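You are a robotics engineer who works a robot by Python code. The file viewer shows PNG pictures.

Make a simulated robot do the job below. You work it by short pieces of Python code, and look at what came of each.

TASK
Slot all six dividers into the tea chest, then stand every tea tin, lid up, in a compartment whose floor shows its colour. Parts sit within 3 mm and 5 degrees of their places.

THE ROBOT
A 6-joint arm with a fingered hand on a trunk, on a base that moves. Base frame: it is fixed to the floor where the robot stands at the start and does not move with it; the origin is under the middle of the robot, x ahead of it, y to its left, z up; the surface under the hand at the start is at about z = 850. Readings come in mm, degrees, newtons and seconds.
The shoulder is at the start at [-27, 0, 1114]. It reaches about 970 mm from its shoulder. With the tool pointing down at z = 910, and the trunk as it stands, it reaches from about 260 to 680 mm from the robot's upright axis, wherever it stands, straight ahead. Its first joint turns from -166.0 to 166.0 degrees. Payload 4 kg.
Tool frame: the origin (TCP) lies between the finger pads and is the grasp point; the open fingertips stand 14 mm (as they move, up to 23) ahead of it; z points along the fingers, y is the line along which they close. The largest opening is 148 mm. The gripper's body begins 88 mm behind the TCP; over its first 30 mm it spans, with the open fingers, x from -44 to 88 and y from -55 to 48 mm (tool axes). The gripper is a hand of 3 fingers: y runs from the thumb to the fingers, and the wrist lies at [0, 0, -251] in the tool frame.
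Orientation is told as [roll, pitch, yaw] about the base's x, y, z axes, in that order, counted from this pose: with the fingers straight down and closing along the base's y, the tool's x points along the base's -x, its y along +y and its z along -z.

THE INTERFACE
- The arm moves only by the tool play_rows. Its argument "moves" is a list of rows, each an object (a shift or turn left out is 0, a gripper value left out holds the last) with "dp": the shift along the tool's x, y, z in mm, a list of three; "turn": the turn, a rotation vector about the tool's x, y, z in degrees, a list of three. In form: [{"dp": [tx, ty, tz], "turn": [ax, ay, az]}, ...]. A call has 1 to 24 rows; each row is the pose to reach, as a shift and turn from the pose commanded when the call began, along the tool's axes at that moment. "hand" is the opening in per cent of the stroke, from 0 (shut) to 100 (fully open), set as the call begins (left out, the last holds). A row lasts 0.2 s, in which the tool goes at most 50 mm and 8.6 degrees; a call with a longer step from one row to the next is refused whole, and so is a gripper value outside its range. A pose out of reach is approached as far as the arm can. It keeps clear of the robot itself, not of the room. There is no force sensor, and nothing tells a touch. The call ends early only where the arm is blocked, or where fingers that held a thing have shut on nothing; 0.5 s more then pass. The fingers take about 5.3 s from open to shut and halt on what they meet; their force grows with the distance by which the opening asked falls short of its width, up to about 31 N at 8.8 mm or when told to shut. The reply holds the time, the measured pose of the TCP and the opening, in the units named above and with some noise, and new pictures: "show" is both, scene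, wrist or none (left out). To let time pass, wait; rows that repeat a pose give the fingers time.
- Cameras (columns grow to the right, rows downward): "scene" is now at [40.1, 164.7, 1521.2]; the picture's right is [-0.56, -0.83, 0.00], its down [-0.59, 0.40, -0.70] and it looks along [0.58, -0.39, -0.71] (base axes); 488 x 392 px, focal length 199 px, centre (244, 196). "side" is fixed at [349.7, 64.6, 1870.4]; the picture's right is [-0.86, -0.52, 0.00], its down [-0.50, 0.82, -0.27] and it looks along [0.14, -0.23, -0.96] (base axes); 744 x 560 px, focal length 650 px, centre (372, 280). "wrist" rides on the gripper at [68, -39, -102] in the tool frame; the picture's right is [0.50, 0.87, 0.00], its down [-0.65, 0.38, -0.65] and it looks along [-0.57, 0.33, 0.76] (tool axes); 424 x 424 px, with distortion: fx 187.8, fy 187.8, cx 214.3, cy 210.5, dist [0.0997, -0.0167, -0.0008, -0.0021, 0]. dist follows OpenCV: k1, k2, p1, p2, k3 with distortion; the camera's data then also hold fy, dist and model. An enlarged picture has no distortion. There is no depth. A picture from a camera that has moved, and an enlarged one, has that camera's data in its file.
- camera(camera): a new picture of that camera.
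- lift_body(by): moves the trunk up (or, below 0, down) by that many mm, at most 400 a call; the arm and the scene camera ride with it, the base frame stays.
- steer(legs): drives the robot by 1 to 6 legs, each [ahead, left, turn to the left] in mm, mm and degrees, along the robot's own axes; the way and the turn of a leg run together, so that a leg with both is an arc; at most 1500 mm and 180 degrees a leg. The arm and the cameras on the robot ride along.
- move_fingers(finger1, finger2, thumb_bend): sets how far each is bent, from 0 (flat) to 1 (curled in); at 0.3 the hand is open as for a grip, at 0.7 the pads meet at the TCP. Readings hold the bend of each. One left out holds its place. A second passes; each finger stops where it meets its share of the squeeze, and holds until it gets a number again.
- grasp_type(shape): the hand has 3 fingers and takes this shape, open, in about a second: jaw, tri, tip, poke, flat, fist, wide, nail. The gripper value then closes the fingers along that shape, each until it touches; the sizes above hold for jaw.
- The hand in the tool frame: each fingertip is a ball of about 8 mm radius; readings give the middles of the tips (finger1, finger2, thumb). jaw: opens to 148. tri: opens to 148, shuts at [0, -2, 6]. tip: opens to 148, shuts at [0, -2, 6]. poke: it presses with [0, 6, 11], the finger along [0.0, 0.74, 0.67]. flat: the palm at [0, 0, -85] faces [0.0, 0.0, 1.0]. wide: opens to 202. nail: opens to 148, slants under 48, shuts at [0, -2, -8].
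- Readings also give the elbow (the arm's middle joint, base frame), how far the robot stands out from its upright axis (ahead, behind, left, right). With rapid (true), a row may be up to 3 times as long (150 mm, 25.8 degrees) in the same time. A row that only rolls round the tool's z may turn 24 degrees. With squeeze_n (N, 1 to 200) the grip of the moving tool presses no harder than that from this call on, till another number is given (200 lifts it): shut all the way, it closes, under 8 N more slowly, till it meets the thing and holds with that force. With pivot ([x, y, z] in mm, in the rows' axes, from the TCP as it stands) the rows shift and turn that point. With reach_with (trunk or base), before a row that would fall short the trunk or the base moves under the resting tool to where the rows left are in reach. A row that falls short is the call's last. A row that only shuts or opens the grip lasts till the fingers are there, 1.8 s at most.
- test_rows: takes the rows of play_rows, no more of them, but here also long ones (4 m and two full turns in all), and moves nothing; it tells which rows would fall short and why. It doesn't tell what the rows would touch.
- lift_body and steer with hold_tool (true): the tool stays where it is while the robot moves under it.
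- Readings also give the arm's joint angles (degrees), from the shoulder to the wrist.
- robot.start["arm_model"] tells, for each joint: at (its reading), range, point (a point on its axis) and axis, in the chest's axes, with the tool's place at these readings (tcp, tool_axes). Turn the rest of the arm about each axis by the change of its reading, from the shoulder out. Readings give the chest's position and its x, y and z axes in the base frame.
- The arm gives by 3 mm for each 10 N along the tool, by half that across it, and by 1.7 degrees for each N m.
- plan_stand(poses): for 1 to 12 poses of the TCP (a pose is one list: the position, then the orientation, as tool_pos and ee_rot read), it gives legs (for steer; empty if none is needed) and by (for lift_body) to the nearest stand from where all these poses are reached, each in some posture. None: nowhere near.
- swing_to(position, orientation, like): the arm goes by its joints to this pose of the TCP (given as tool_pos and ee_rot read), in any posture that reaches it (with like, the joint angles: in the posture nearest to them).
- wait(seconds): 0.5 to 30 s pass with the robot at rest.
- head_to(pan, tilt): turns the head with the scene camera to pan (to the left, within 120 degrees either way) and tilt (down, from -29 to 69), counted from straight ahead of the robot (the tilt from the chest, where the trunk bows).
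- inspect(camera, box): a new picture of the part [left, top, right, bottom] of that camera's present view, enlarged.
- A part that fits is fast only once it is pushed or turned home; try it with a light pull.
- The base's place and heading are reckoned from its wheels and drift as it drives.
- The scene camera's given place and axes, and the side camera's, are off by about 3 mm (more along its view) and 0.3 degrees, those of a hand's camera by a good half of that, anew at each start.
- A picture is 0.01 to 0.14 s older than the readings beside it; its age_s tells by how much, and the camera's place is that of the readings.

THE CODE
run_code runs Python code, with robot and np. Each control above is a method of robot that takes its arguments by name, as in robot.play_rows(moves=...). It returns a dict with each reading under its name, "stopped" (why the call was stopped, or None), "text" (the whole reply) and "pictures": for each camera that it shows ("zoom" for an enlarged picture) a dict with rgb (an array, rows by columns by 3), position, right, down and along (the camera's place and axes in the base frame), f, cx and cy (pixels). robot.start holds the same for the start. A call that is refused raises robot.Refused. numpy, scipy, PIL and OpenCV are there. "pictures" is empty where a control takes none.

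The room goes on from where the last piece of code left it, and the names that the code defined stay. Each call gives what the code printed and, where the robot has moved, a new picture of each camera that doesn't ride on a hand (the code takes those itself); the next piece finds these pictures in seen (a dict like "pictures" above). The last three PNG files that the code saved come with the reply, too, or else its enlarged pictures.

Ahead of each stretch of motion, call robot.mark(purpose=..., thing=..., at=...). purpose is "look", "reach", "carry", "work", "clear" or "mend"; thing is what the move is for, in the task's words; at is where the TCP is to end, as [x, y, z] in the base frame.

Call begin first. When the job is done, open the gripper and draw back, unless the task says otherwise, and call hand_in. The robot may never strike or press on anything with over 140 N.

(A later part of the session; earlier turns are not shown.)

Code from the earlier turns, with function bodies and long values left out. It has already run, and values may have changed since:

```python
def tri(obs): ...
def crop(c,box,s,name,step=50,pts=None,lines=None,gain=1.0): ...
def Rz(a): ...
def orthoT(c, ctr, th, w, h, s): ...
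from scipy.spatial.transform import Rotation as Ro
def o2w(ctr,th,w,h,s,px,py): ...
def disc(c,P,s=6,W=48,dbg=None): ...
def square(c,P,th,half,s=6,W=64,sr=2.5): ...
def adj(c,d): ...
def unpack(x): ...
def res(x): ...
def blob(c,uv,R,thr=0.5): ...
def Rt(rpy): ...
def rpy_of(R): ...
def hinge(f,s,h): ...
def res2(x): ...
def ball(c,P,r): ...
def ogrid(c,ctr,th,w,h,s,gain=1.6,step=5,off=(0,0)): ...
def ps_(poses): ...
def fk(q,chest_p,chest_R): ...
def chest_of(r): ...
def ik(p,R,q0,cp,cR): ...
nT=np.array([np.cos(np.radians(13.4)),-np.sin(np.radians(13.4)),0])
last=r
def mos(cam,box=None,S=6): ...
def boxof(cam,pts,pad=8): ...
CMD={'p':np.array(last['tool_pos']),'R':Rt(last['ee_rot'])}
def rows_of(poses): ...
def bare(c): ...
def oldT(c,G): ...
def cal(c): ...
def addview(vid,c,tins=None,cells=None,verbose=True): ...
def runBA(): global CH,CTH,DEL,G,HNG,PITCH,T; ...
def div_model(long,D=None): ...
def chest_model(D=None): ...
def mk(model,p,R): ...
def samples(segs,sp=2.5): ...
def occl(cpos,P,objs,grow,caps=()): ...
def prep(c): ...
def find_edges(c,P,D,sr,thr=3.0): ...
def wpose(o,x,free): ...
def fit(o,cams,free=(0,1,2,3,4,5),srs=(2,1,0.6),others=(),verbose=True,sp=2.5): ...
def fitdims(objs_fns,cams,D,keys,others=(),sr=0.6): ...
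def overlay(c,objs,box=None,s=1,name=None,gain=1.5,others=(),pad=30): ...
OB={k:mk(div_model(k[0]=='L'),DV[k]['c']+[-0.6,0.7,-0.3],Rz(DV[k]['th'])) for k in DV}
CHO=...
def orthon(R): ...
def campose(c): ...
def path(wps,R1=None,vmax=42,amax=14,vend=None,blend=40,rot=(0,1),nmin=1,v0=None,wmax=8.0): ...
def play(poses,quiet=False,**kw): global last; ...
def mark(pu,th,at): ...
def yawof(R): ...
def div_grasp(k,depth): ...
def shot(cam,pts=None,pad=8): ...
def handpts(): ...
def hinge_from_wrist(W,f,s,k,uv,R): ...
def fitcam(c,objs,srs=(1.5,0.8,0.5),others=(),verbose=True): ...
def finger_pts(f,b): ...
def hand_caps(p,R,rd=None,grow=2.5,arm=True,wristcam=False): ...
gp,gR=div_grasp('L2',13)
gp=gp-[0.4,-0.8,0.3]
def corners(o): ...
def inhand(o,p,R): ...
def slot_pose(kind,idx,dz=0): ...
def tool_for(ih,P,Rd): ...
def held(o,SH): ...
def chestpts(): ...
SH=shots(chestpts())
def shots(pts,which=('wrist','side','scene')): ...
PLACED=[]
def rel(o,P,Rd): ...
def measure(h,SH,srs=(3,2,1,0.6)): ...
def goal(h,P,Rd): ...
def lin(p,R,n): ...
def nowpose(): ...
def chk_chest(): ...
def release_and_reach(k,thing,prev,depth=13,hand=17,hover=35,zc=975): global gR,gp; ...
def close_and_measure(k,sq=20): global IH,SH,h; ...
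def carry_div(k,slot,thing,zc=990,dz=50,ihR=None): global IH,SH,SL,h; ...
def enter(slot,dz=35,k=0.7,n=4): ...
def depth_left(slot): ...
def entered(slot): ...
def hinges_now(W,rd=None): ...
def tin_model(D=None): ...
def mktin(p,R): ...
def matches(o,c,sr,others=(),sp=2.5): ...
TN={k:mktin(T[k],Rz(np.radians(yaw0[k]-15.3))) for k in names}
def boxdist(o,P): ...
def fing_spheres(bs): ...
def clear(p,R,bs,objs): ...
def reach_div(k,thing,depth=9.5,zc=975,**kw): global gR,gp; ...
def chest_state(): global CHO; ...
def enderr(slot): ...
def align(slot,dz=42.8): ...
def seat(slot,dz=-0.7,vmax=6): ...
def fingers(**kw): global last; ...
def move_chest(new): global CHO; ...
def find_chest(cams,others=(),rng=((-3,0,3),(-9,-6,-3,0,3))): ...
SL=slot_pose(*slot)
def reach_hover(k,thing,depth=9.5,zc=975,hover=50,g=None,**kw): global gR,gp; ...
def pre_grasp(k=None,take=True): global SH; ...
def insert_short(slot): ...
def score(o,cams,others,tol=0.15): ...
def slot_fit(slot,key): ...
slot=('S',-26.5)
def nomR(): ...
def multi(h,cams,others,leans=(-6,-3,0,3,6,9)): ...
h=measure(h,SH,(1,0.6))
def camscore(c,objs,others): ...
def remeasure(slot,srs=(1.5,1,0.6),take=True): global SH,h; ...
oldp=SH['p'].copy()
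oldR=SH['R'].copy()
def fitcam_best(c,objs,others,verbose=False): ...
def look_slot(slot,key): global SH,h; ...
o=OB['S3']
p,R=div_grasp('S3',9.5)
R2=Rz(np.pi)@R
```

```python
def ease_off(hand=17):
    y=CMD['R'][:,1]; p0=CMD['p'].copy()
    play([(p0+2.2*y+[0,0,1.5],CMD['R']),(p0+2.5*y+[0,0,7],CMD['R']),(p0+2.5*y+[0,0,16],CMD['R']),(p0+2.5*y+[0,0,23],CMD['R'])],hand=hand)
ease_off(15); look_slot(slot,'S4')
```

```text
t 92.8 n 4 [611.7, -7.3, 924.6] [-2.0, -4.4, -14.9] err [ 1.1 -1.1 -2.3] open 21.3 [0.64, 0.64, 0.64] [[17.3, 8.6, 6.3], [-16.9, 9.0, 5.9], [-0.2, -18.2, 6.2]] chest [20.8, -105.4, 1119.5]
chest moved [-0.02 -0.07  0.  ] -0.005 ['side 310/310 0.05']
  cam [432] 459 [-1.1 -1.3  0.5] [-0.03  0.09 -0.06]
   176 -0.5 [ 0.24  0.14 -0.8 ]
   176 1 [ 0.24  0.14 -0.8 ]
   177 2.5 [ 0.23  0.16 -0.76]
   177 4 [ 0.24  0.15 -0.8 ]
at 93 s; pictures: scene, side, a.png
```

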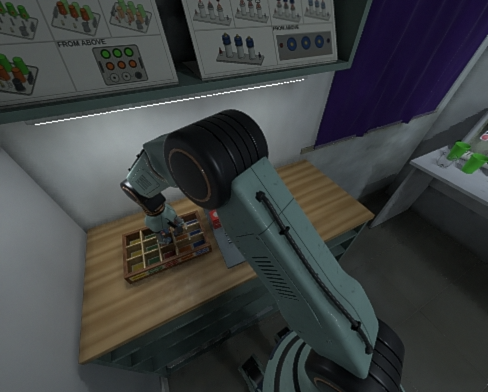

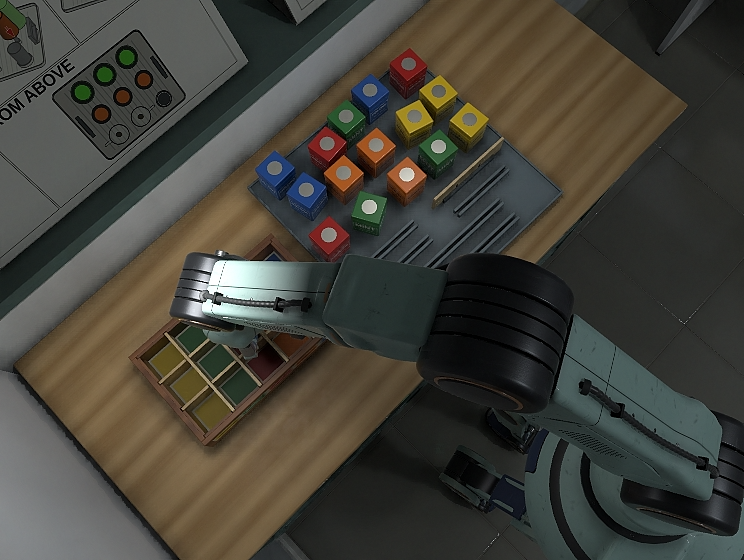

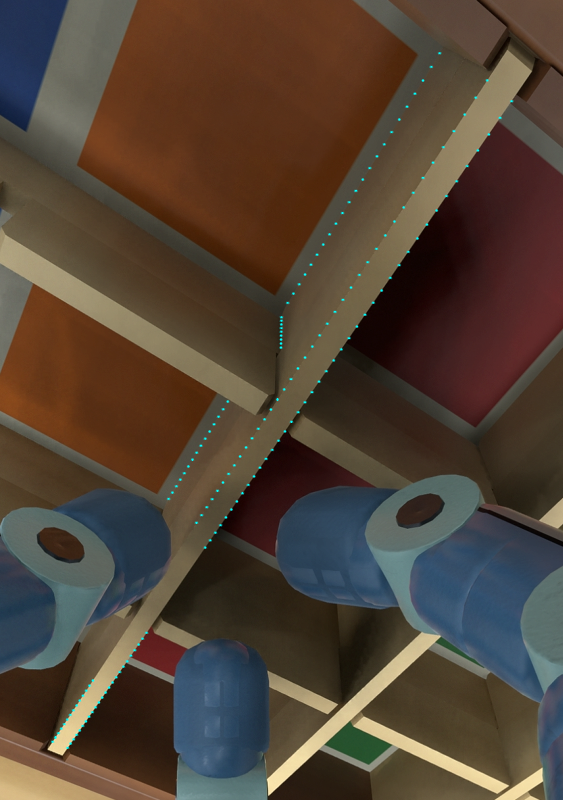

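```python
PLACED.append(h); del OB['S4']
o=OB['S3']; D=Ro.from_rotvec(-np.radians(12)*o['R'][:,1]).as_matrix(); p,R=div_grasp('S3',10.5); c=p+R@[0,-3.3,5]; g=(c+D@(p-c),D@R)
for t in (0,10,20,30): print(clear(g[0]-g[1][:,2]*t,g[1],[0.64]*3,{**TN,'S3':o}))
reach_hover('S3','short divider',g=g,hover=32,zc=980); err=pre_grasp(); s_=chest_state()
```

```text
[(2.6, 'S3', 'f1'), (3.3, 'Y3', 'f2'), (5.3, 'G3', 'f1')]
[(1.4, 'S3', 'f2'), (5.6, 'Y3', 'f2'), (7.8, 'G3', 'f1')]
[(7.3, 'S3', 'f2'), (9.9, 'Y3', 'f2'), (11.7, 'G3', 'f1')]
[(16.0, 'S3', 'f2'), (16.0, 'Y3', 'f2'), (16.6, 'G3', 'f1')]
t 96.9 n 18 [450.5, -406.0, 927.6] [11.9, 0.1, -105.6] err [ 1.5  0.8 -1.4] open 21.2 [0.64, 0.64, 0.64] [[17.3, 8.6, 6.3], [-16.9, 9.0, 5.9], [-0.2, -18.2, 6.2]] chest [20.9, -105.4, 1119.5]
fitcam 833 0.46 dpos [-0.44  0.33 -0.07] drot [ 0.02  0.03 -0.05]
true err [ 0.62  0.58 -0.53] [ 0.06  0.15 -0.19]
chest moved [-0.01 -0.01  0.  ] -0.001 ['side 990/990 0.04']
   0 [26.45  0.03 40.1 ] [ 0.02 -0.1  -0.02] ['side 319/319 0.02', 'scene 314/314 0.12']
   1 [-26.38   0.03  39.98] [ 0.01 -0.03 -0.01] ['side 319/319 0.02', 'scene 314/314 0.10']
   2 [ 0.55 79.03 40.27] [-0.11 -0.07 89.98] ['side 161/161 0.02', 'scene 139/139 0.07']
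   3 [ 0.38 26.29 39.96] [-0.11 -2.48 90.  ] ['side 157/157 0.02', 'scene 117/135 0.09']
   4 [ -0.06 -26.38  39.89] [-0.25  0.5  90.07] ['side 156/156 0.03', 'scene 135/135 0.10']
at 97 s; pictures: scene, side, a.png
```

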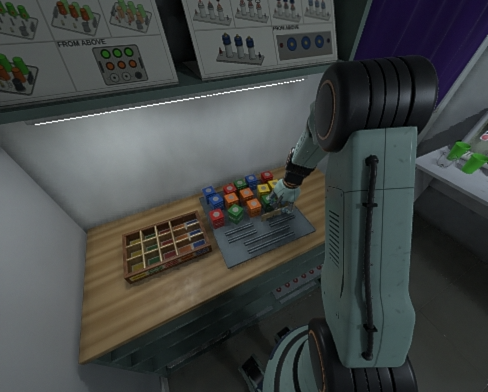

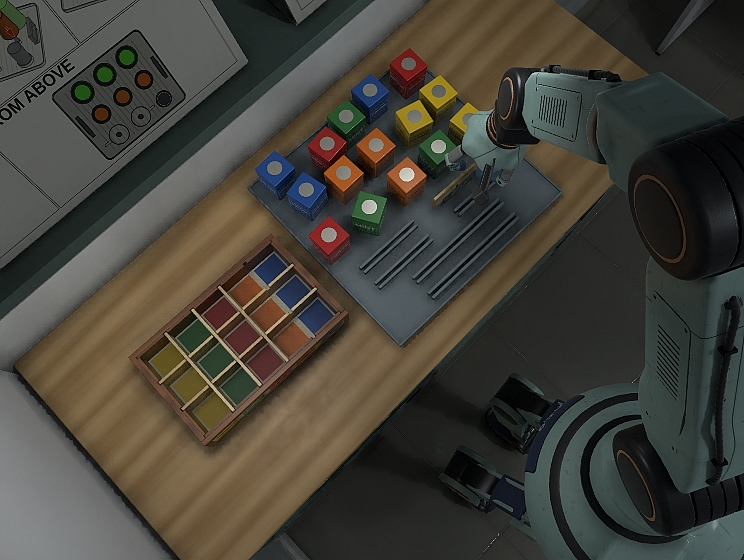

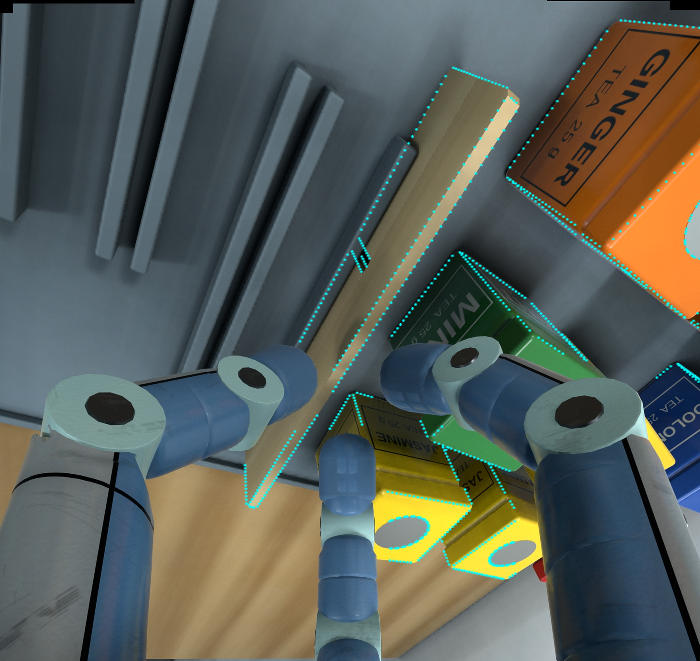

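```python
tg=gp-0.6*err
play(path([tg+[-1,0,14],tg],gR,vmax=9,amax=5,blend=10))
play([(CMD['p'],CMD['R'])],hand=0,squeeze_n=20)
SH=shots(corners(OB['S3'])); tl=list(TN.values())
SH['wristf']=fitcam(SH['wrist'],tl,srs=(2,1.2,0.6),others=[OB['S3']]); SH['scenef']=fitcam(SH['scene'],tl,others=[OB['S3']])
h=multi(OB['S3'],[SH['wristf'],SH['scenef'],SH['side']],tl,leans=(-9,-6,-3,0,3)); print(h['p']-OB['S3']['p'],Ro.from_matrix(h['R']).as_euler('xyz',degrees=True)); IH=inhand(h,SH['p'],SH['R']); print(IH[0])
overlay(SH['wristf'],[h]+tl,box=[400,100,2200,1800],s=900,name='a.png');
```

```text
t 98.1 n 5 [455.1, -407.5, 898.1] [11.9, 0.1, -105.6] err [0.  1.5 0.1] open 21.2 [0.64, 0.64, 0.64] [[17.3, 8.6, 6.3], [-16.9, 9.0, 5.9], [-0.2, -18.2, 6.2]] chest [20.8, -105.4, 1119.5]
t 99.6 n 1 [454.7, -407.4, 898.1] [11.9, 0.1, -105.6] err [-0.4  1.6  0.1] open 2.2 [0.71, 0.71, 0.68] [[4.3, 4.2, 6.3], [-5.3, 4.1, 4.6], [0.3, -9.9, 6.7]] chest [20.7, -105.4, 1119.5]
fitcam 469 0.76 dpos [-0.57  0.45 -0.18] drot [0.06 0.02 0.01]
fitcam 238 0.3 dpos [3.42 2.53 0.65] drot [-0.16  0.29 -0.13]
[(174, -9), (173, -6), (306, -3), (306, 0), (306, 3)]
['wrist 183/192 0.03', 'scene 102/108 0.14', 'side 120/125 0.12']
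[-2.18887349  0.06365671  0.72063205] [  0.06531795  -4.22523958 -15.27781954]
[ 0.20804892 -3.09078128 -2.89997447]
at 100 s; pictures: scene, side, a.png
```

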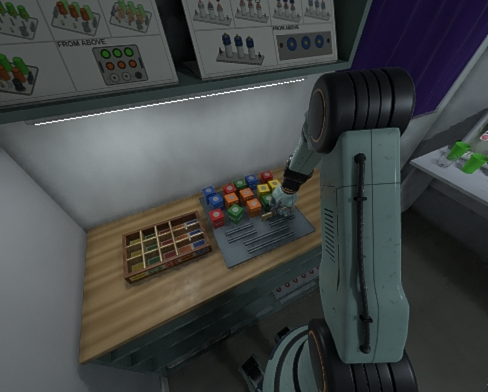

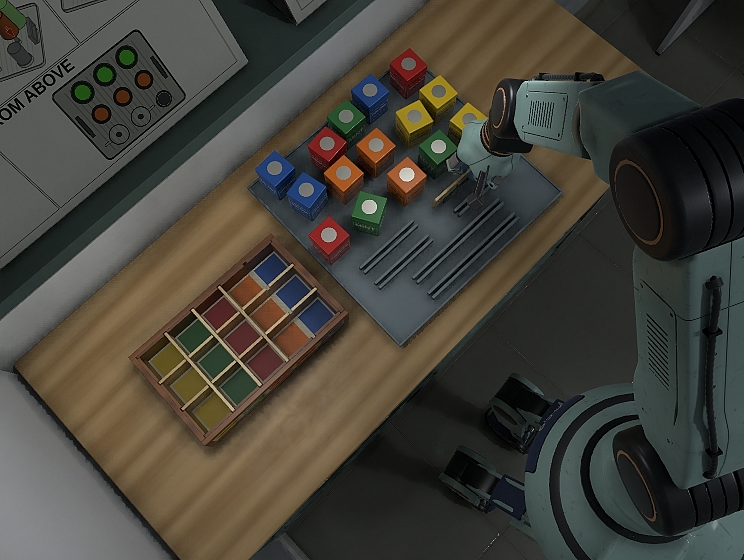

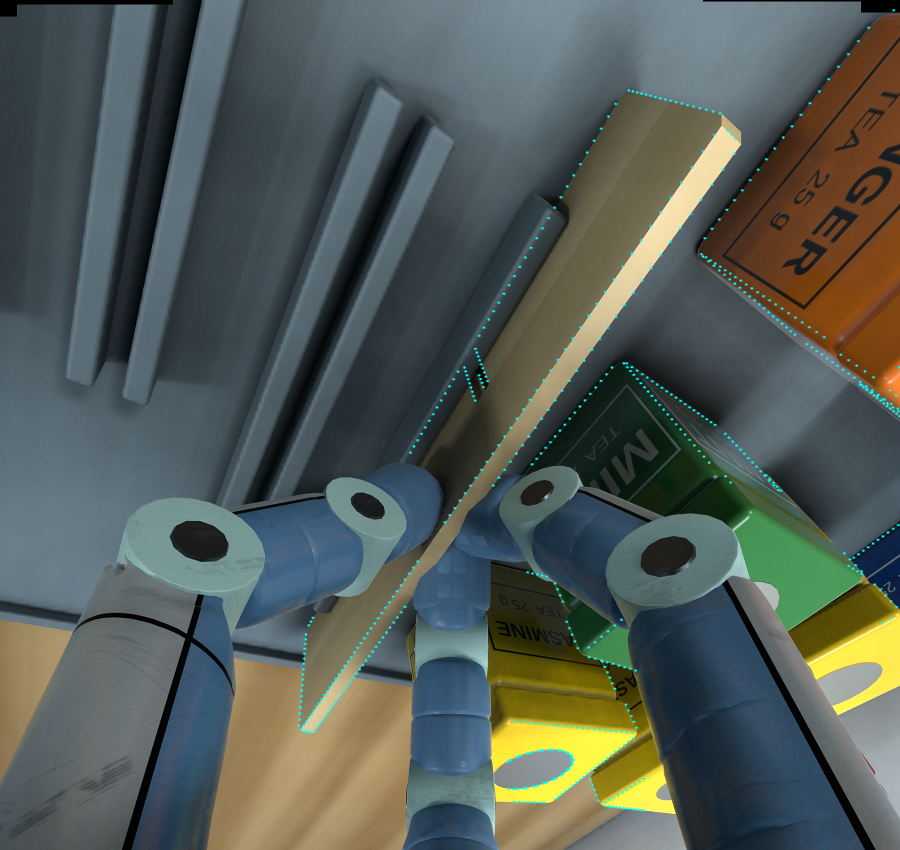

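```python
slot=('S',-79.5); SL=slot_pose(*slot)
ihR=Rt([0,0,-105.43]).T@Rz(np.radians(-15.43))@Ro.from_rotvec([0,1.0,0],degrees=True).as_matrix()
h=dict(h,R=SH['R']@ihR)
tp,tR=tool_for((IH[0],ihR),*slot_pose(*slot,52)); mark('carry','short divider',tp-[0,0,48]); p0=CMD['p'].copy()
play(path([[p0[0]-8,p0[1]+2,990],[tp[0],tp[1],990],tp],tR,blend=[(40,60),(60,35)],rot=(0.16,0.9),v0=(15,10),vmax=40,amax=10,vend=(8,5)))
remeasure(SL,srs=(3,3,2,1,0.6)); print(inhand(h,SH['p'],SH['R'])[0])
overlay(SH['wristf'],[h,CHO]+PLACED,s=1000,name='a.png');
```

```text
t 104.1 n 20 [598.4, -60.6, 948.5] [1.0, 0.0, -15.1] err [ 0.9  0.1 -2.2] open 2.2 [0.71, 0.71, 0.68] [[4.4, 4.6, 5.5], [-5.3, 4.1, 4.6], [0.3, -9.9, 6.7]] chest [20.8, -105.4, 1119.5]
  cam [422] 434 [ 0.1 -0.8  0.1] [-0.04  0.01 -0.04]
[(171, -6), (336, -3), (336, 0), (336, 3), (198, 6)]
['wrist 177/195 0.02', 'scene 136/150 0.13', 'side 79/79 0.03']
  bottom +end [-0.68 -1.4  51.25]  -end [-1.98 -1.4  50.34]  top mid [-0.83 -1.63 50.79]  rot [ 0.33  0.71 -0.46]
   ['wrist 177/195 0.02', 'scene 136/150 0.13', 'side 79/79 0.03'] slip [-0.81 -0.07  0.01] [ 0.37  0.71 -0.35]
[-0.55964735 -3.95715836 -3.13781994]
at 104 s; pictures: scene, side, a.png
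```

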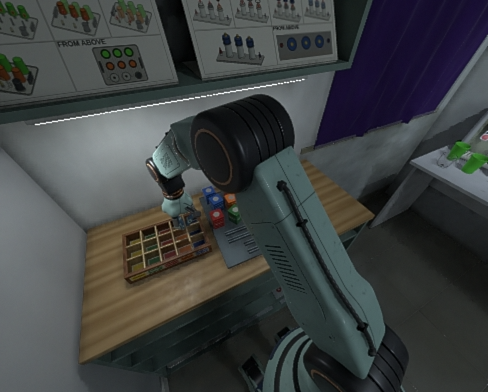

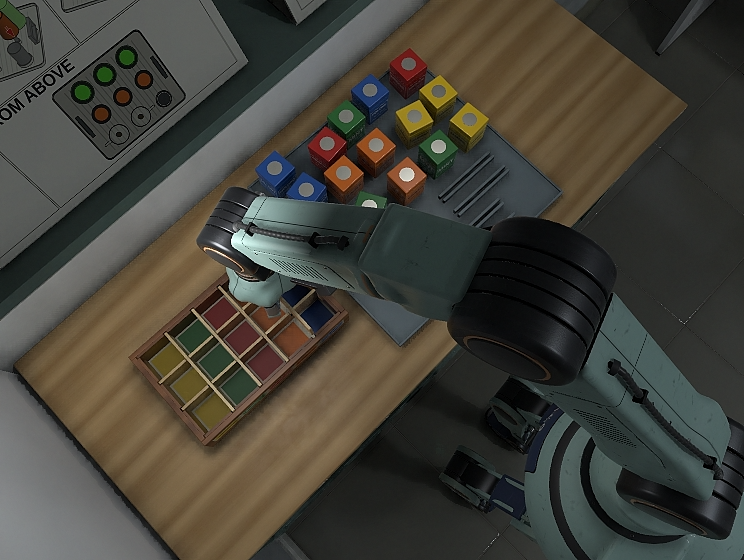

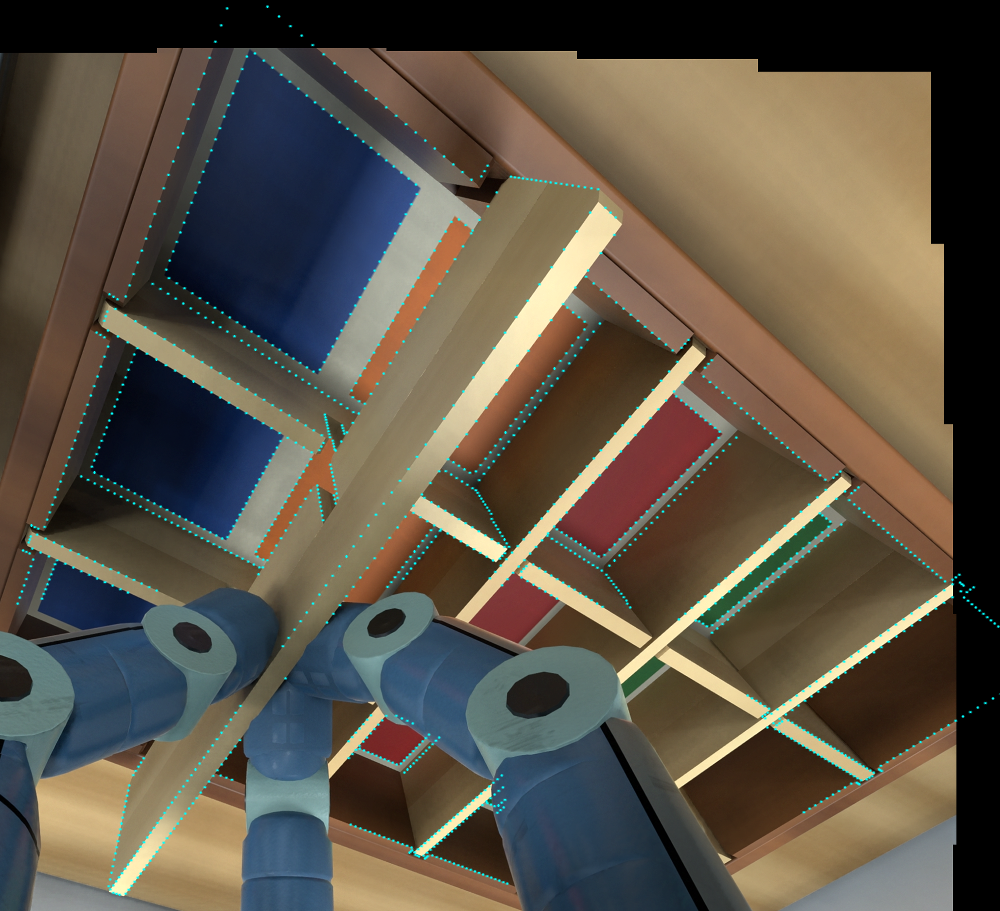

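```python
align(slot,43.3)
if np.abs(enderr(slot)[:,:2]).max()<1.6: enter(slot,k=1.0)
ok=entered(slot) and abs(np.diff(enderr(slot)[:,2])[0])<2.5; print(ok)
if ok: seat(slot,3.8,5)
overlay(SH['wristf'],[h]+PLACED,s=800,name='a.png',others=[CHO]);
```

```text
t 104.9 n 3 [597.9, -61.5, 942.7] [2.0, -0.6, -14.5] err [ 1.6 -1.8 -0.6] open 2.2 [0.71, 0.71, 0.68] [[4.4, 4.6, 5.5], [-5.3, 4.1, 4.6], [0.3, -9.9, 6.7]] chest [20.9, -105.4, 1119.5]
  cam [407] 418 [ 0. -1.  1.] [ 0.04  0.07 -0.01]
  bottom +end [-1.12  0.08 43.67]  -end [-0.9   0.08 44.09]  top mid [-1.16  0.19 43.88]  rot [-0.15 -0.22  0.08]
   ['wrist 183/199 0.02', 'scene 151/151 0.15', 'side 97/97 0.04'] slip [ 0.01 -0.   -0.04] [-0.02 -0.05 -0.01]
t 106.0 n 4 [598.7, -60.4, 934.0] [1.4, -0.3, -14.4] err [ 1.9 -1.8 -0.4] open 2.2 [0.71, 0.71, 0.68] [[4.4, 4.6, 5.5], [-6.4, 4.1, 4.7], [0.3, -9.9, 6.7]] chest [21.0, -105.5, 1119.5]
  cam [392] 401 [ 0.1 -0.1  0.8] [ 0.01  0.01 -0.09]
  bottom +end [ 0.19  1.02 38.14]  -end [ 0.59  1.08 33.75]  top mid [ 1.07 -0.04 35.92]  rot [1.56 0.97 0.15]
   ['wrist 173/186 0.02', 'scene 136/144 0.15', 'side 88/88 0.04'] slip [ 0.03 -0.3   0.12] [1.49 0.74 0.09]
False
at 106 s; pictures: scene, side, a.png
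```

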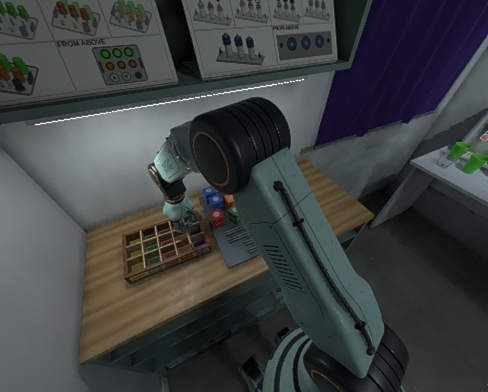

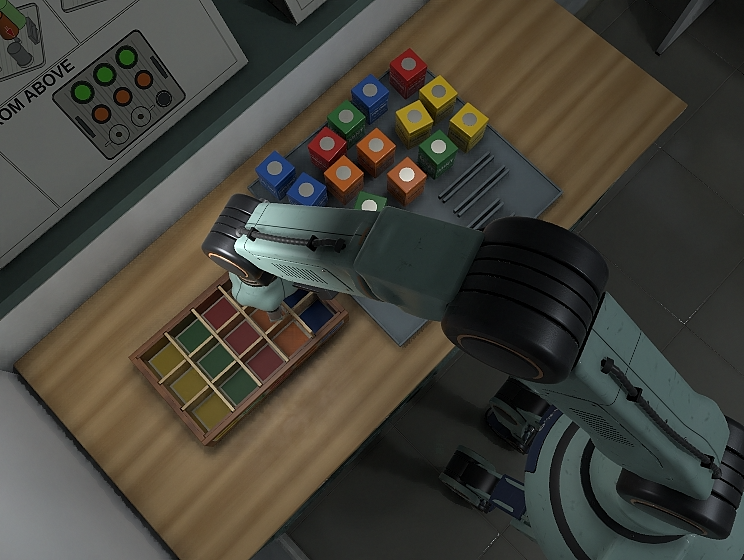

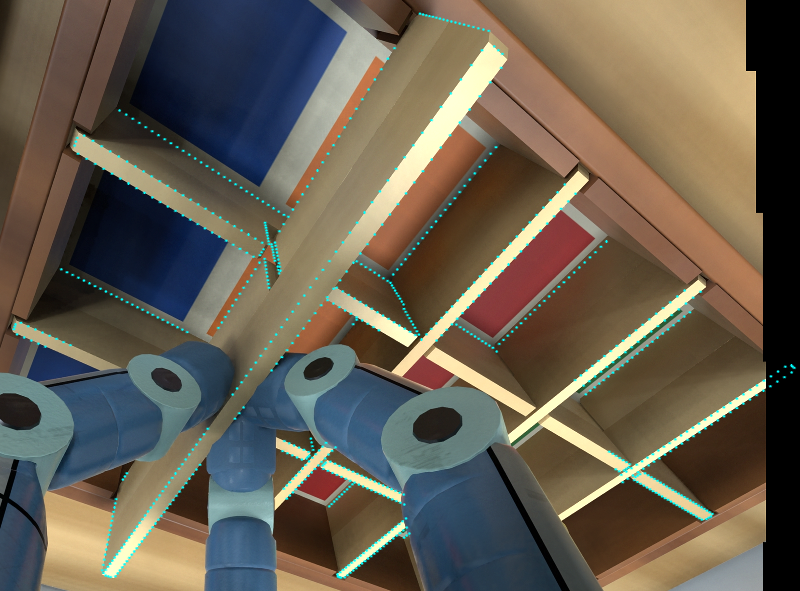

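```python
P,Rd=SL; sh=Rd@np.array([-0.6,-1.3,0.3]); p0,R0_=CMD['p'].copy(),CMD['R'].copy()
p1,R1=goal(h,*slot_pose(*slot,30)); p1=p1+Rd@np.array([0.3,-1.0,0])
Rm=Ro.from_rotvec(0.6*Ro.from_matrix(R1@R0_.T).as_rotvec()).as_matrix()@R0_
play([(p0+sh,R0_),(p0+sh+0.1*(p1-p0-sh),Rm),(p0+sh+0.5*(p1-p0-sh),R1),(p1,R1)]); remeasure(SL,srs=(3,1.5,0.6))
overlay(SH['wristf'],[h]+PLACED,s=800,name='a.png',others=[CHO]);
```

```text
t 107.2 n 4 [597.8, -61.1, 928.5] [2.3, -1.9, -14.8] err [ 0.1 -1.5  0. ] open 2.2 [0.71, 0.71, 0.68] [[4.4, 4.6, 5.5], [-4.5, 3.8, 5.2], [0.3, -9.9, 6.7]] chest [20.7, -105.3, 1119.5]
  cam [356] 366 [-1.5 -0.5  0.4] [ 0.   -0.09 -0.08]
  bottom +end [ 0.19 -0.86 29.34]  -end [-0.32 -0.81 33.3 ]  top mid [-0.72  0.15 31.3 ]  rot [-1.41 -0.93 -0.17]
   ['wrist 170/181 0.02', 'scene 127/128 0.10', 'side 57/79 0.04'] slip [-0.12  0.3  -0.05] [-1.28 -0.94 -0.02]
at 107 s; pictures: scene, side, a.png
```

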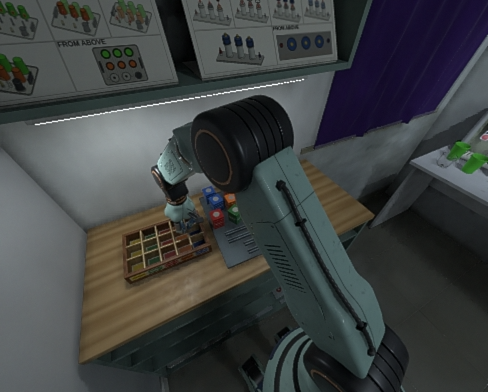

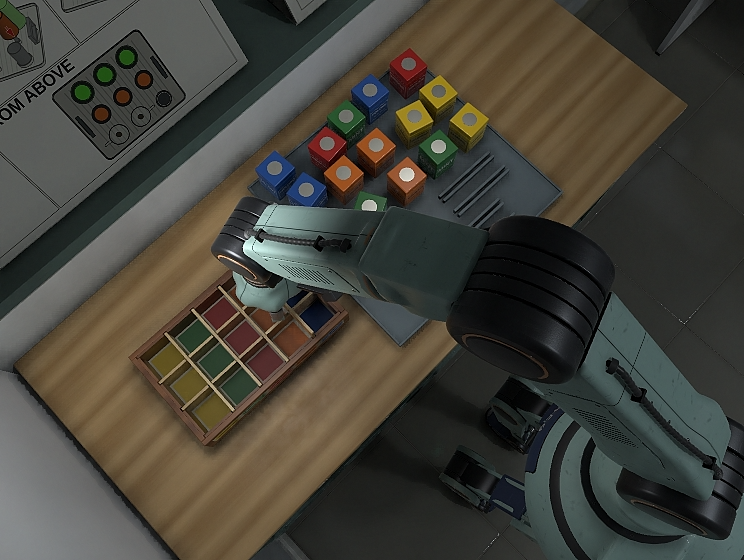

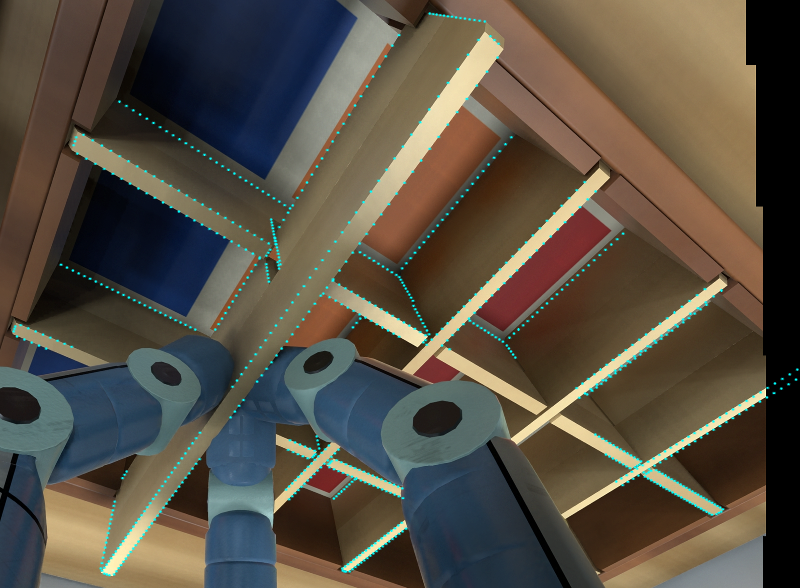

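```python
p1,R1=goal(h,*slot_pose(*slot,28)); p2,_=goal(h,*slot_pose(*slot,15)); b=SL[1]@np.array([-0.2,0.7,0])
R1=Ro.from_rotvec(0.75*Ro.from_matrix(R1@CMD['R'].T).as_rotvec()).as_matrix()@CMD['R']
play([(p1+b,R1)]+[(p1+b+(p2-p1)*t,R1) for t in (0.25,0.5,0.75,1)]); remeasure(SL,srs=(3,1.5,0.6))
if depth_left(slot)<17.5 and abs(np.diff(enderr(slot)[:,2])[0])<5: seat(slot,3.8,5)
overlay(SH['wristf'],[h]+PLACED,s=800,name='a.png',others=[CHO]);
```

```text
t 108.5 n 5 [596.5, -59.8, 910.5] [1.6, -0.9, -14.8] err [-0.6 -0.8 -1.6] open 2.2 [0.71, 0.71, 0.68] [[4.4, 4.6, 5.5], [-5.5, 4.2, 5.2], [0.3, -9.9, 6.7]] chest [21.0, -105.4, 1119.5]
  cam [296] 300 [ 0.  -0.7  0. ] [-0.05  0.04  0.06]
  bottom +end [ 0.69  0.68 13.41]  -end [ 0.18  0.68 13.34]  top mid [-0.03  0.67 13.38]  rot [ 0.02 -0.68 -0.18]
   ['wrist 157/160 0.02', 'scene 91/96 0.15', 'side 61/65 0.03'] slip [-0.09 -0.24  0.01] [ 0.48 -0.46 -0.13]
t 109.5 n 3 [596.8, -60.1, 901.1] [1.2, -0.9, -14.6] err [-0.8 -1.  -1.4] open 2.2 [0.71, 0.71, 0.68] [[4.4, 4.6, 5.5], [-5.2, 3.9, 4.5], [0.3, -9.9, 6.7]] chest [20.7, -105.5, 1119.5]
  cam [273] 276 [-0.3 -1.2  0.4] [-0.1  -0.05 -0.04]
  bottom +end [0.75 0.11 2.53]  -end [0.67 0.12 3.83]  top mid [0.56 0.44 3.18]  rot [-0.46 -0.21 -0.03]
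   ['wrist 136/150 0.02', 'scene 83/83 0.21', 'side 40/40 0.04'] slip [-0.01  0.16 -0.06] [-0.66  0.17 -0.13]
at 110 s; pictures: scene, side, a.png
```

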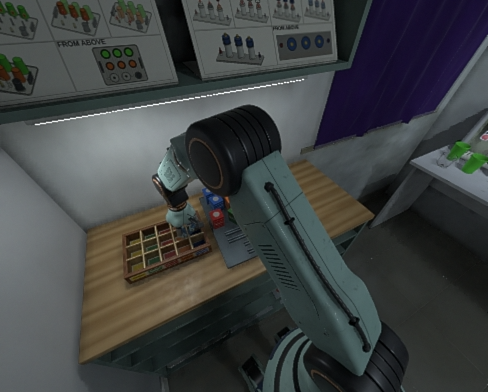

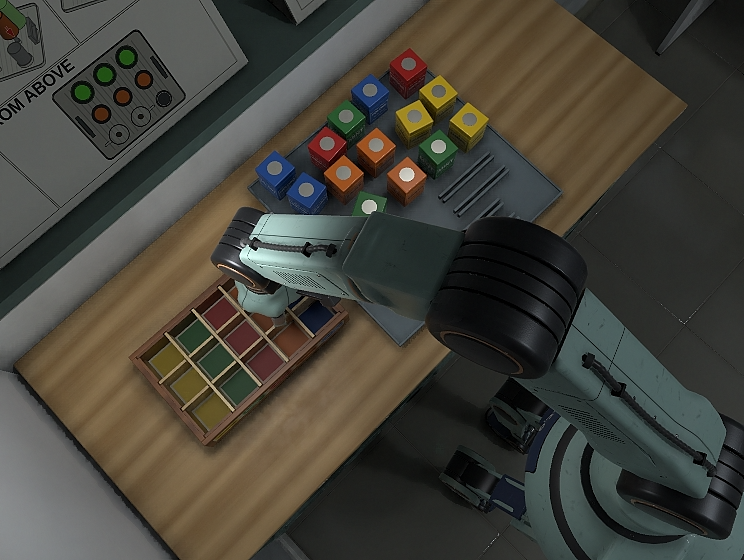

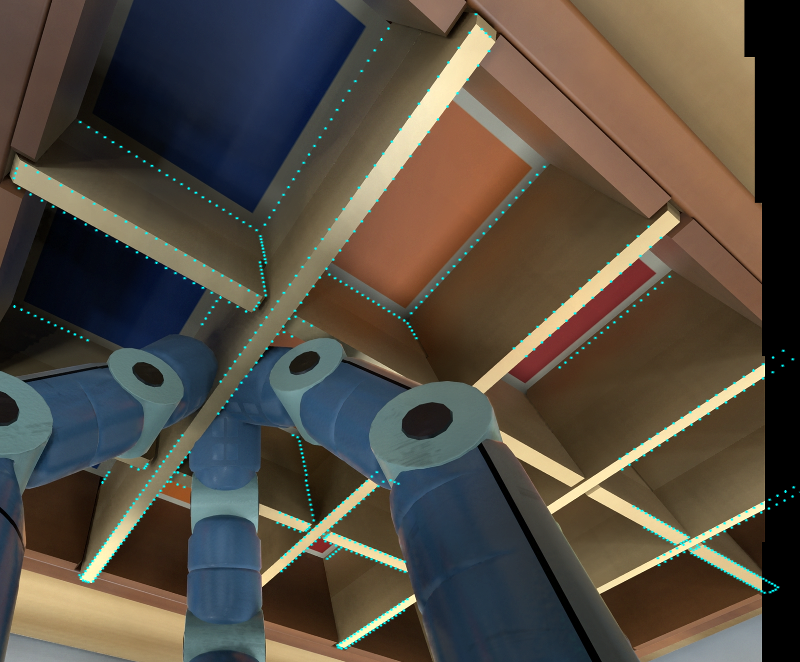

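```python
mark('clear','short divider',CMD['p']+[0,0,23])
r=fingers(finger1=0.688,finger2=0.688,thumb_bend=0.662)
ease_off(18); look_slot(slot,'S3')
print(hinges_now(SH['wrist']))
```

```text
t 110.7 [597.9, -59.6, 901.8] open 7.3 [0.68, 0.68, 0.67] [[10.5, 6.5, 5.3], [-10.1, 6.2, 5.5], [0.0, -13.8, 6.3]] None
t 112.0 n 4 [599.0, -58.0, 925.2] [1.2, -0.9, -14.6] err [ 0.8 -1.4 -0.3] open 27.5 [0.62, 0.62, 0.63] [[20.1, 11.1, 6.5], [-19.2, 10.9, 6.0], [-0.1, -21.0, 5.7]] chest [20.9, -105.4, 1119.5]
chest moved [-0.31 -0.06  0.  ] -0.102 ['side 620/622 0.04']
  cam [370] 378 [-0.5 -0.7  1. ] [-0.06  0.    0.03]
   178 -0.5 [-0.05  0.04 -0.86]
   177 1 [-0.05  0.09 -0.85]
   177 2.5 [-0.05  0.07 -0.85]
   177 4 [-0.05  0.18 -0.85]
{('th', 0): (array([ 52.18750873, -41.24178563]), np.int64(8412)), ('th', 1): (array([ 32.07777232, -14.31632862]), np.int64(2821)), ('f1', 0): (array([ 51.58792002, -41.09490613]), np.int64(8738)), ('f1', 1): (array([39.13377299, -9.67298742]), np.int64(2807))}
at 112 s; pictures: scene, side, a.png
```

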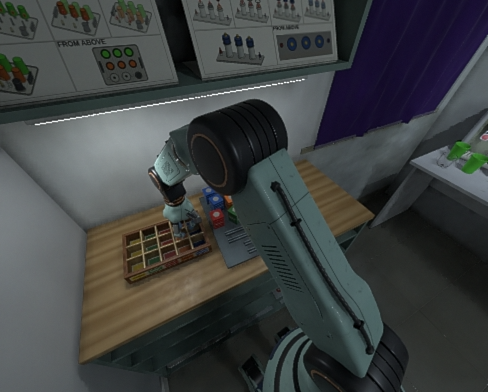

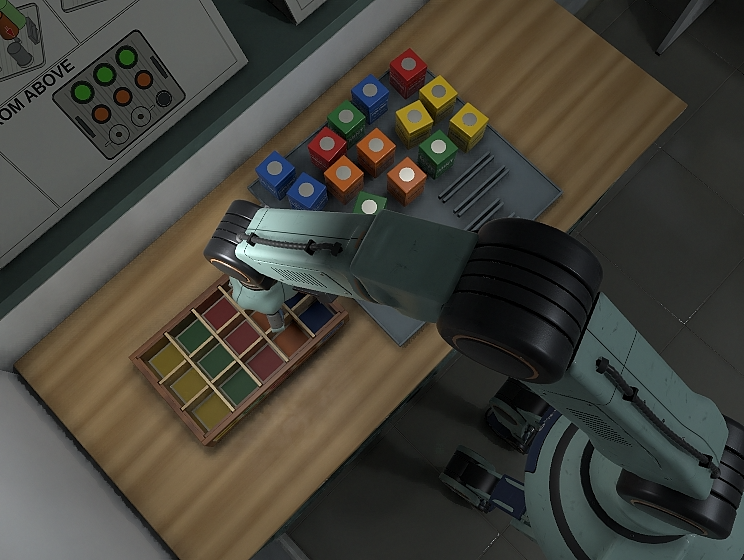

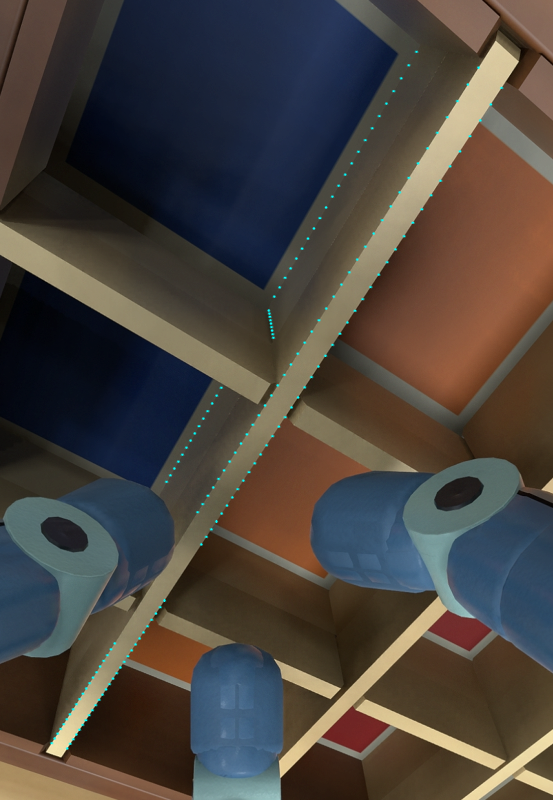

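```python
PLACED.append(h); del OB['S3']
move_chest(chk_chest())
Cs=cal(mos('scene',[60,70,300,215])); Ss=cal(mos('side',[185,180,480,340],S=3))
w=SH['p']+SH['R']@[0,0,-251]; e=np.array(last['elbow']); print(w,e)
edge=[[650,123,1380],[558,-268,1380]]
crop(Cs,[0,0,1440,870],0.95,'a.png',100,gain=1.6,lines=[[w,e],edge,np.array(edge)-[0,0,20],np.array(edge)-[0,0,40],[w+[0,0,50],e+[0,0,50]]])
crop(Ss,[0,0,885,480],1.3,'b.png',100,gain=1.6,lines=[[w,e],[w+[0,0,50],e+[0,0,50]]]);
```

```text
chest moved [-0.31 -0.06  0.  ] -0.102 ['side 620/622 0.04']
[ 593.95956728  -61.9044044  1175.31743499] [ 315.5  -95.5 1380.9]
at 112 s; pictures: a.png, b.png
```

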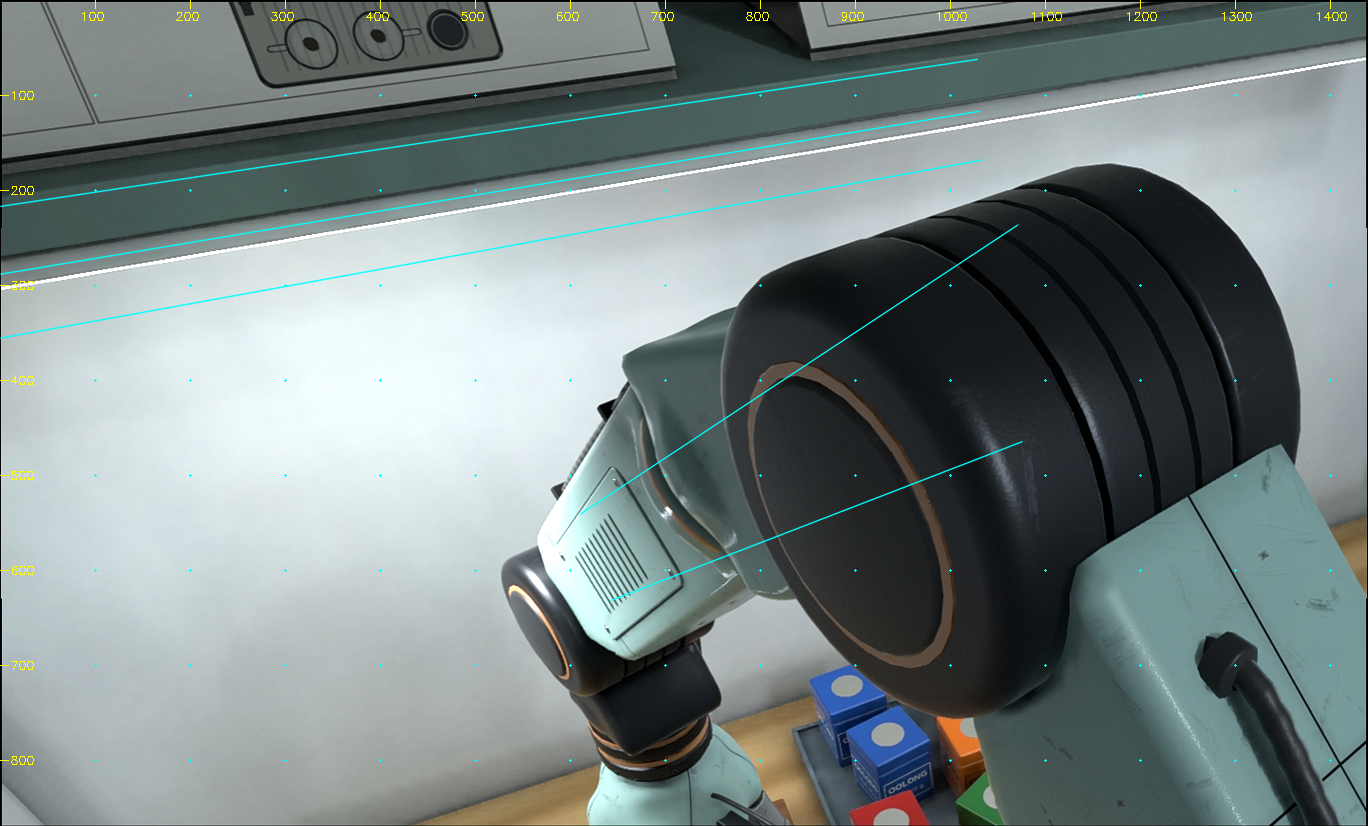

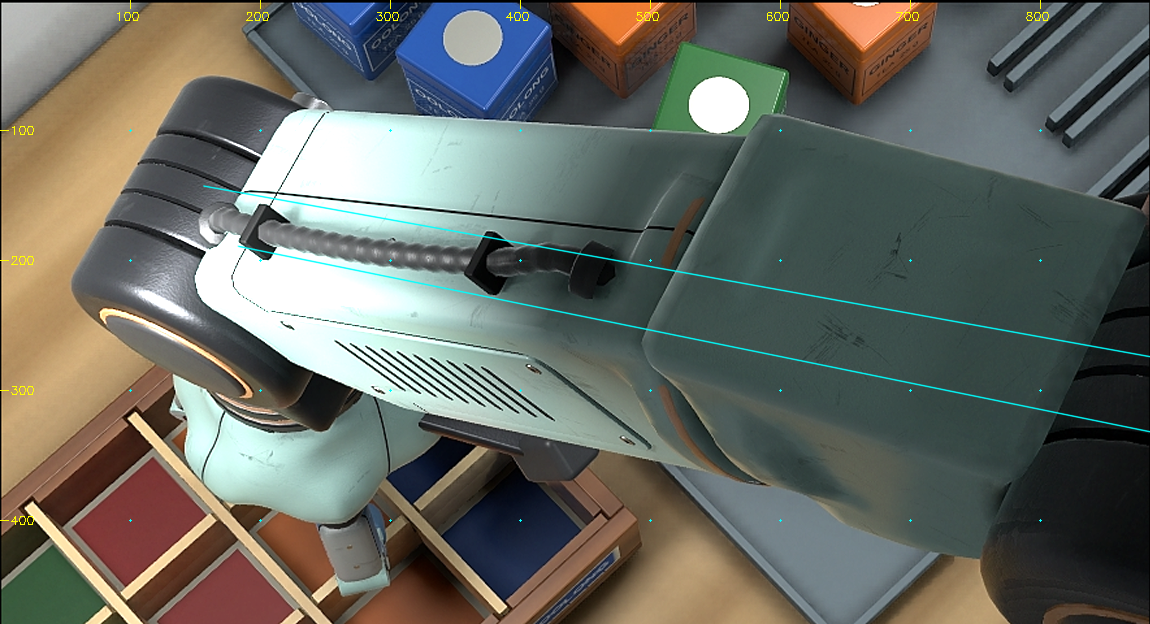

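```python
cp,cR=chest_of(last); qn=np.array(last['joint angles']); _,_,J=fk(qn,cp,cR); print(J.round(0))
def farm(J):
    ax=(J[5]-J[4]);ax/=np.linalg.norm(ax); up=np.array([0,0,1.])-ax*ax[2]; up/=np.linalg.norm(up); return ax,up
ax,up=farm(J)
for a,b in (((599,409),(468,275)),((552,490),(241,238)),((625,356),(645,345))):
    P,rs=tri([(Cs,np.array(a)/0.95),(Ss,np.array(b)/1.3)]); print(P.round(0),np.round(rs,1),'along',((P-J[5])@ax).round(0),'up',((P-J[5])@up).round(0))
def shelf_room(p,R):
    q,e=ik(np.array(p,float),R,qn,cp,cR); J=fk(q,cp,cR)[2]; ax,up=farm(J)
    pts=np.array([J[5]-ax*s+up*66 for s in np.arange(20,260,5)]+[J[5]+[0,0,52]]); m=pts@nT>604-25
    return round(e,1),q[3].round(0),(1345-pts[m,2].max()).round(0) if m.any() else None
for k in ('B1','R1','G1','B2','R2','B3'):
    print(k,[shelf_room([*TN[k]['p'][:2],z],Rt([0,0,-105])) for z in (925,1000,1015)])
def cell(i,j): return CHO['p']+CHO['R']@np.array([53.*i,53.*j,62.0])
print([shelf_room([*cell(1,j)[:2],1010],Rt([0,0,-105])) for j in (2,0,-2)])
for y in (60,-15,-105,-195,-230):
    print(y,[ik(np.array([*p[:2],950]),Rt([0,0,y]),qn+[0,0,0,0,0,0,-(y+15)],cp,cR)[0][6].round(0) for p in (cell(1,2),cell(0,-2),TN['R3']['p'],TN['Y3']['p'])])
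```

```text
[[  27. -106.  949.]
 [  50. -108. 1115.]
 [ 121. -105. 1202.]
 [ 315.  -92. 1382.]
 [ 422.  -81. 1335.]
 [ 594.  -62. 1176.]
 [ 596.  -61. 1106.]]
[ 493.  -55. 1326.] [0. 0.] along -174.0 up 43.0
[ 565.  -48. 1259.] [0.4 0.4] along -76.0 up 43.0
[ 443.  -52. 1366.] [0. 0.] along -238.0 up 39.0
B1 [(np.float64(0.0), np.float64(52.0), np.float64(29.0)), (np.float64(0.0), np.float64(47.0), np.float64(-13.0)), (np.float64(0.0), np.float64(46.0), np.float64(-21.0))]
R1 [(np.float64(0.0), np.float64(63.0), np.float64(21.0)), (np.float64(0.0), np.float64(59.0), np.float64(-23.0)), (np.float64(0.0), np.float64(58.0), np.float64(-33.0))]
G1 [(np.float64(0.0), np.float64(55.0), np.float64(29.0)), (np.float64(0.0), np.float64(50.0), np.float64(-15.0)), (np.float64(0.0), np.float64(49.0), np.float64(-23.0))]
B2 [(np.float64(0.0), np.float64(46.0), np.float64(42.0)), (np.float64(0.0), np.float64(40.0), np.float64(-1.0)), (np.float64(0.0), np.float64(38.0), np.float64(-8.0))]
R2 [(np.float64(0.0), np.float64(37.0), np.float64(60.0)), (np.float64(0.0), np.float64(28.0), np.float64(19.0)), (np.float64(0.0), np.float64(24.0), np.float64(13.0))]
B3 [(np.float64(0.0), np.float64(75.0), np.float64(20.0)), (np.float64(0.0), np.float64(71.0), np.float64(-29.0)), (np.float64(0.0), np.float64(70.0), np.float64(-38.0))]
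[(np.float64(0.0), np.float64(45.0), np.float64(-0.0)), (np.float64(0.0), np.float64(67.0), np.float64(-18.0)), (np.float64(0.0), np.float64(78.0), np.float64(-24.0))]
60 [np.float64(-130.0), np.float64(-147.0), np.float64(-159.0), np.float64(-194.0)]
-15 [np.float64(-55.0), np.float64(-72.0), np.float64(-84.0), np.float64(-119.0)]
-105 [np.float64(35.0), np.float64(18.0), np.float64(6.0), np.float64(-29.0)]
-195 [np.float64(125.0), np.float64(108.0), np.float64(96.0), np.float64(61.0)]
-230 [np.float64(160.0), np.float64(143.0), np.float64(131.0), np.float64(96.0)]
at 112 s; pictures: none, as the robot has not moved
```

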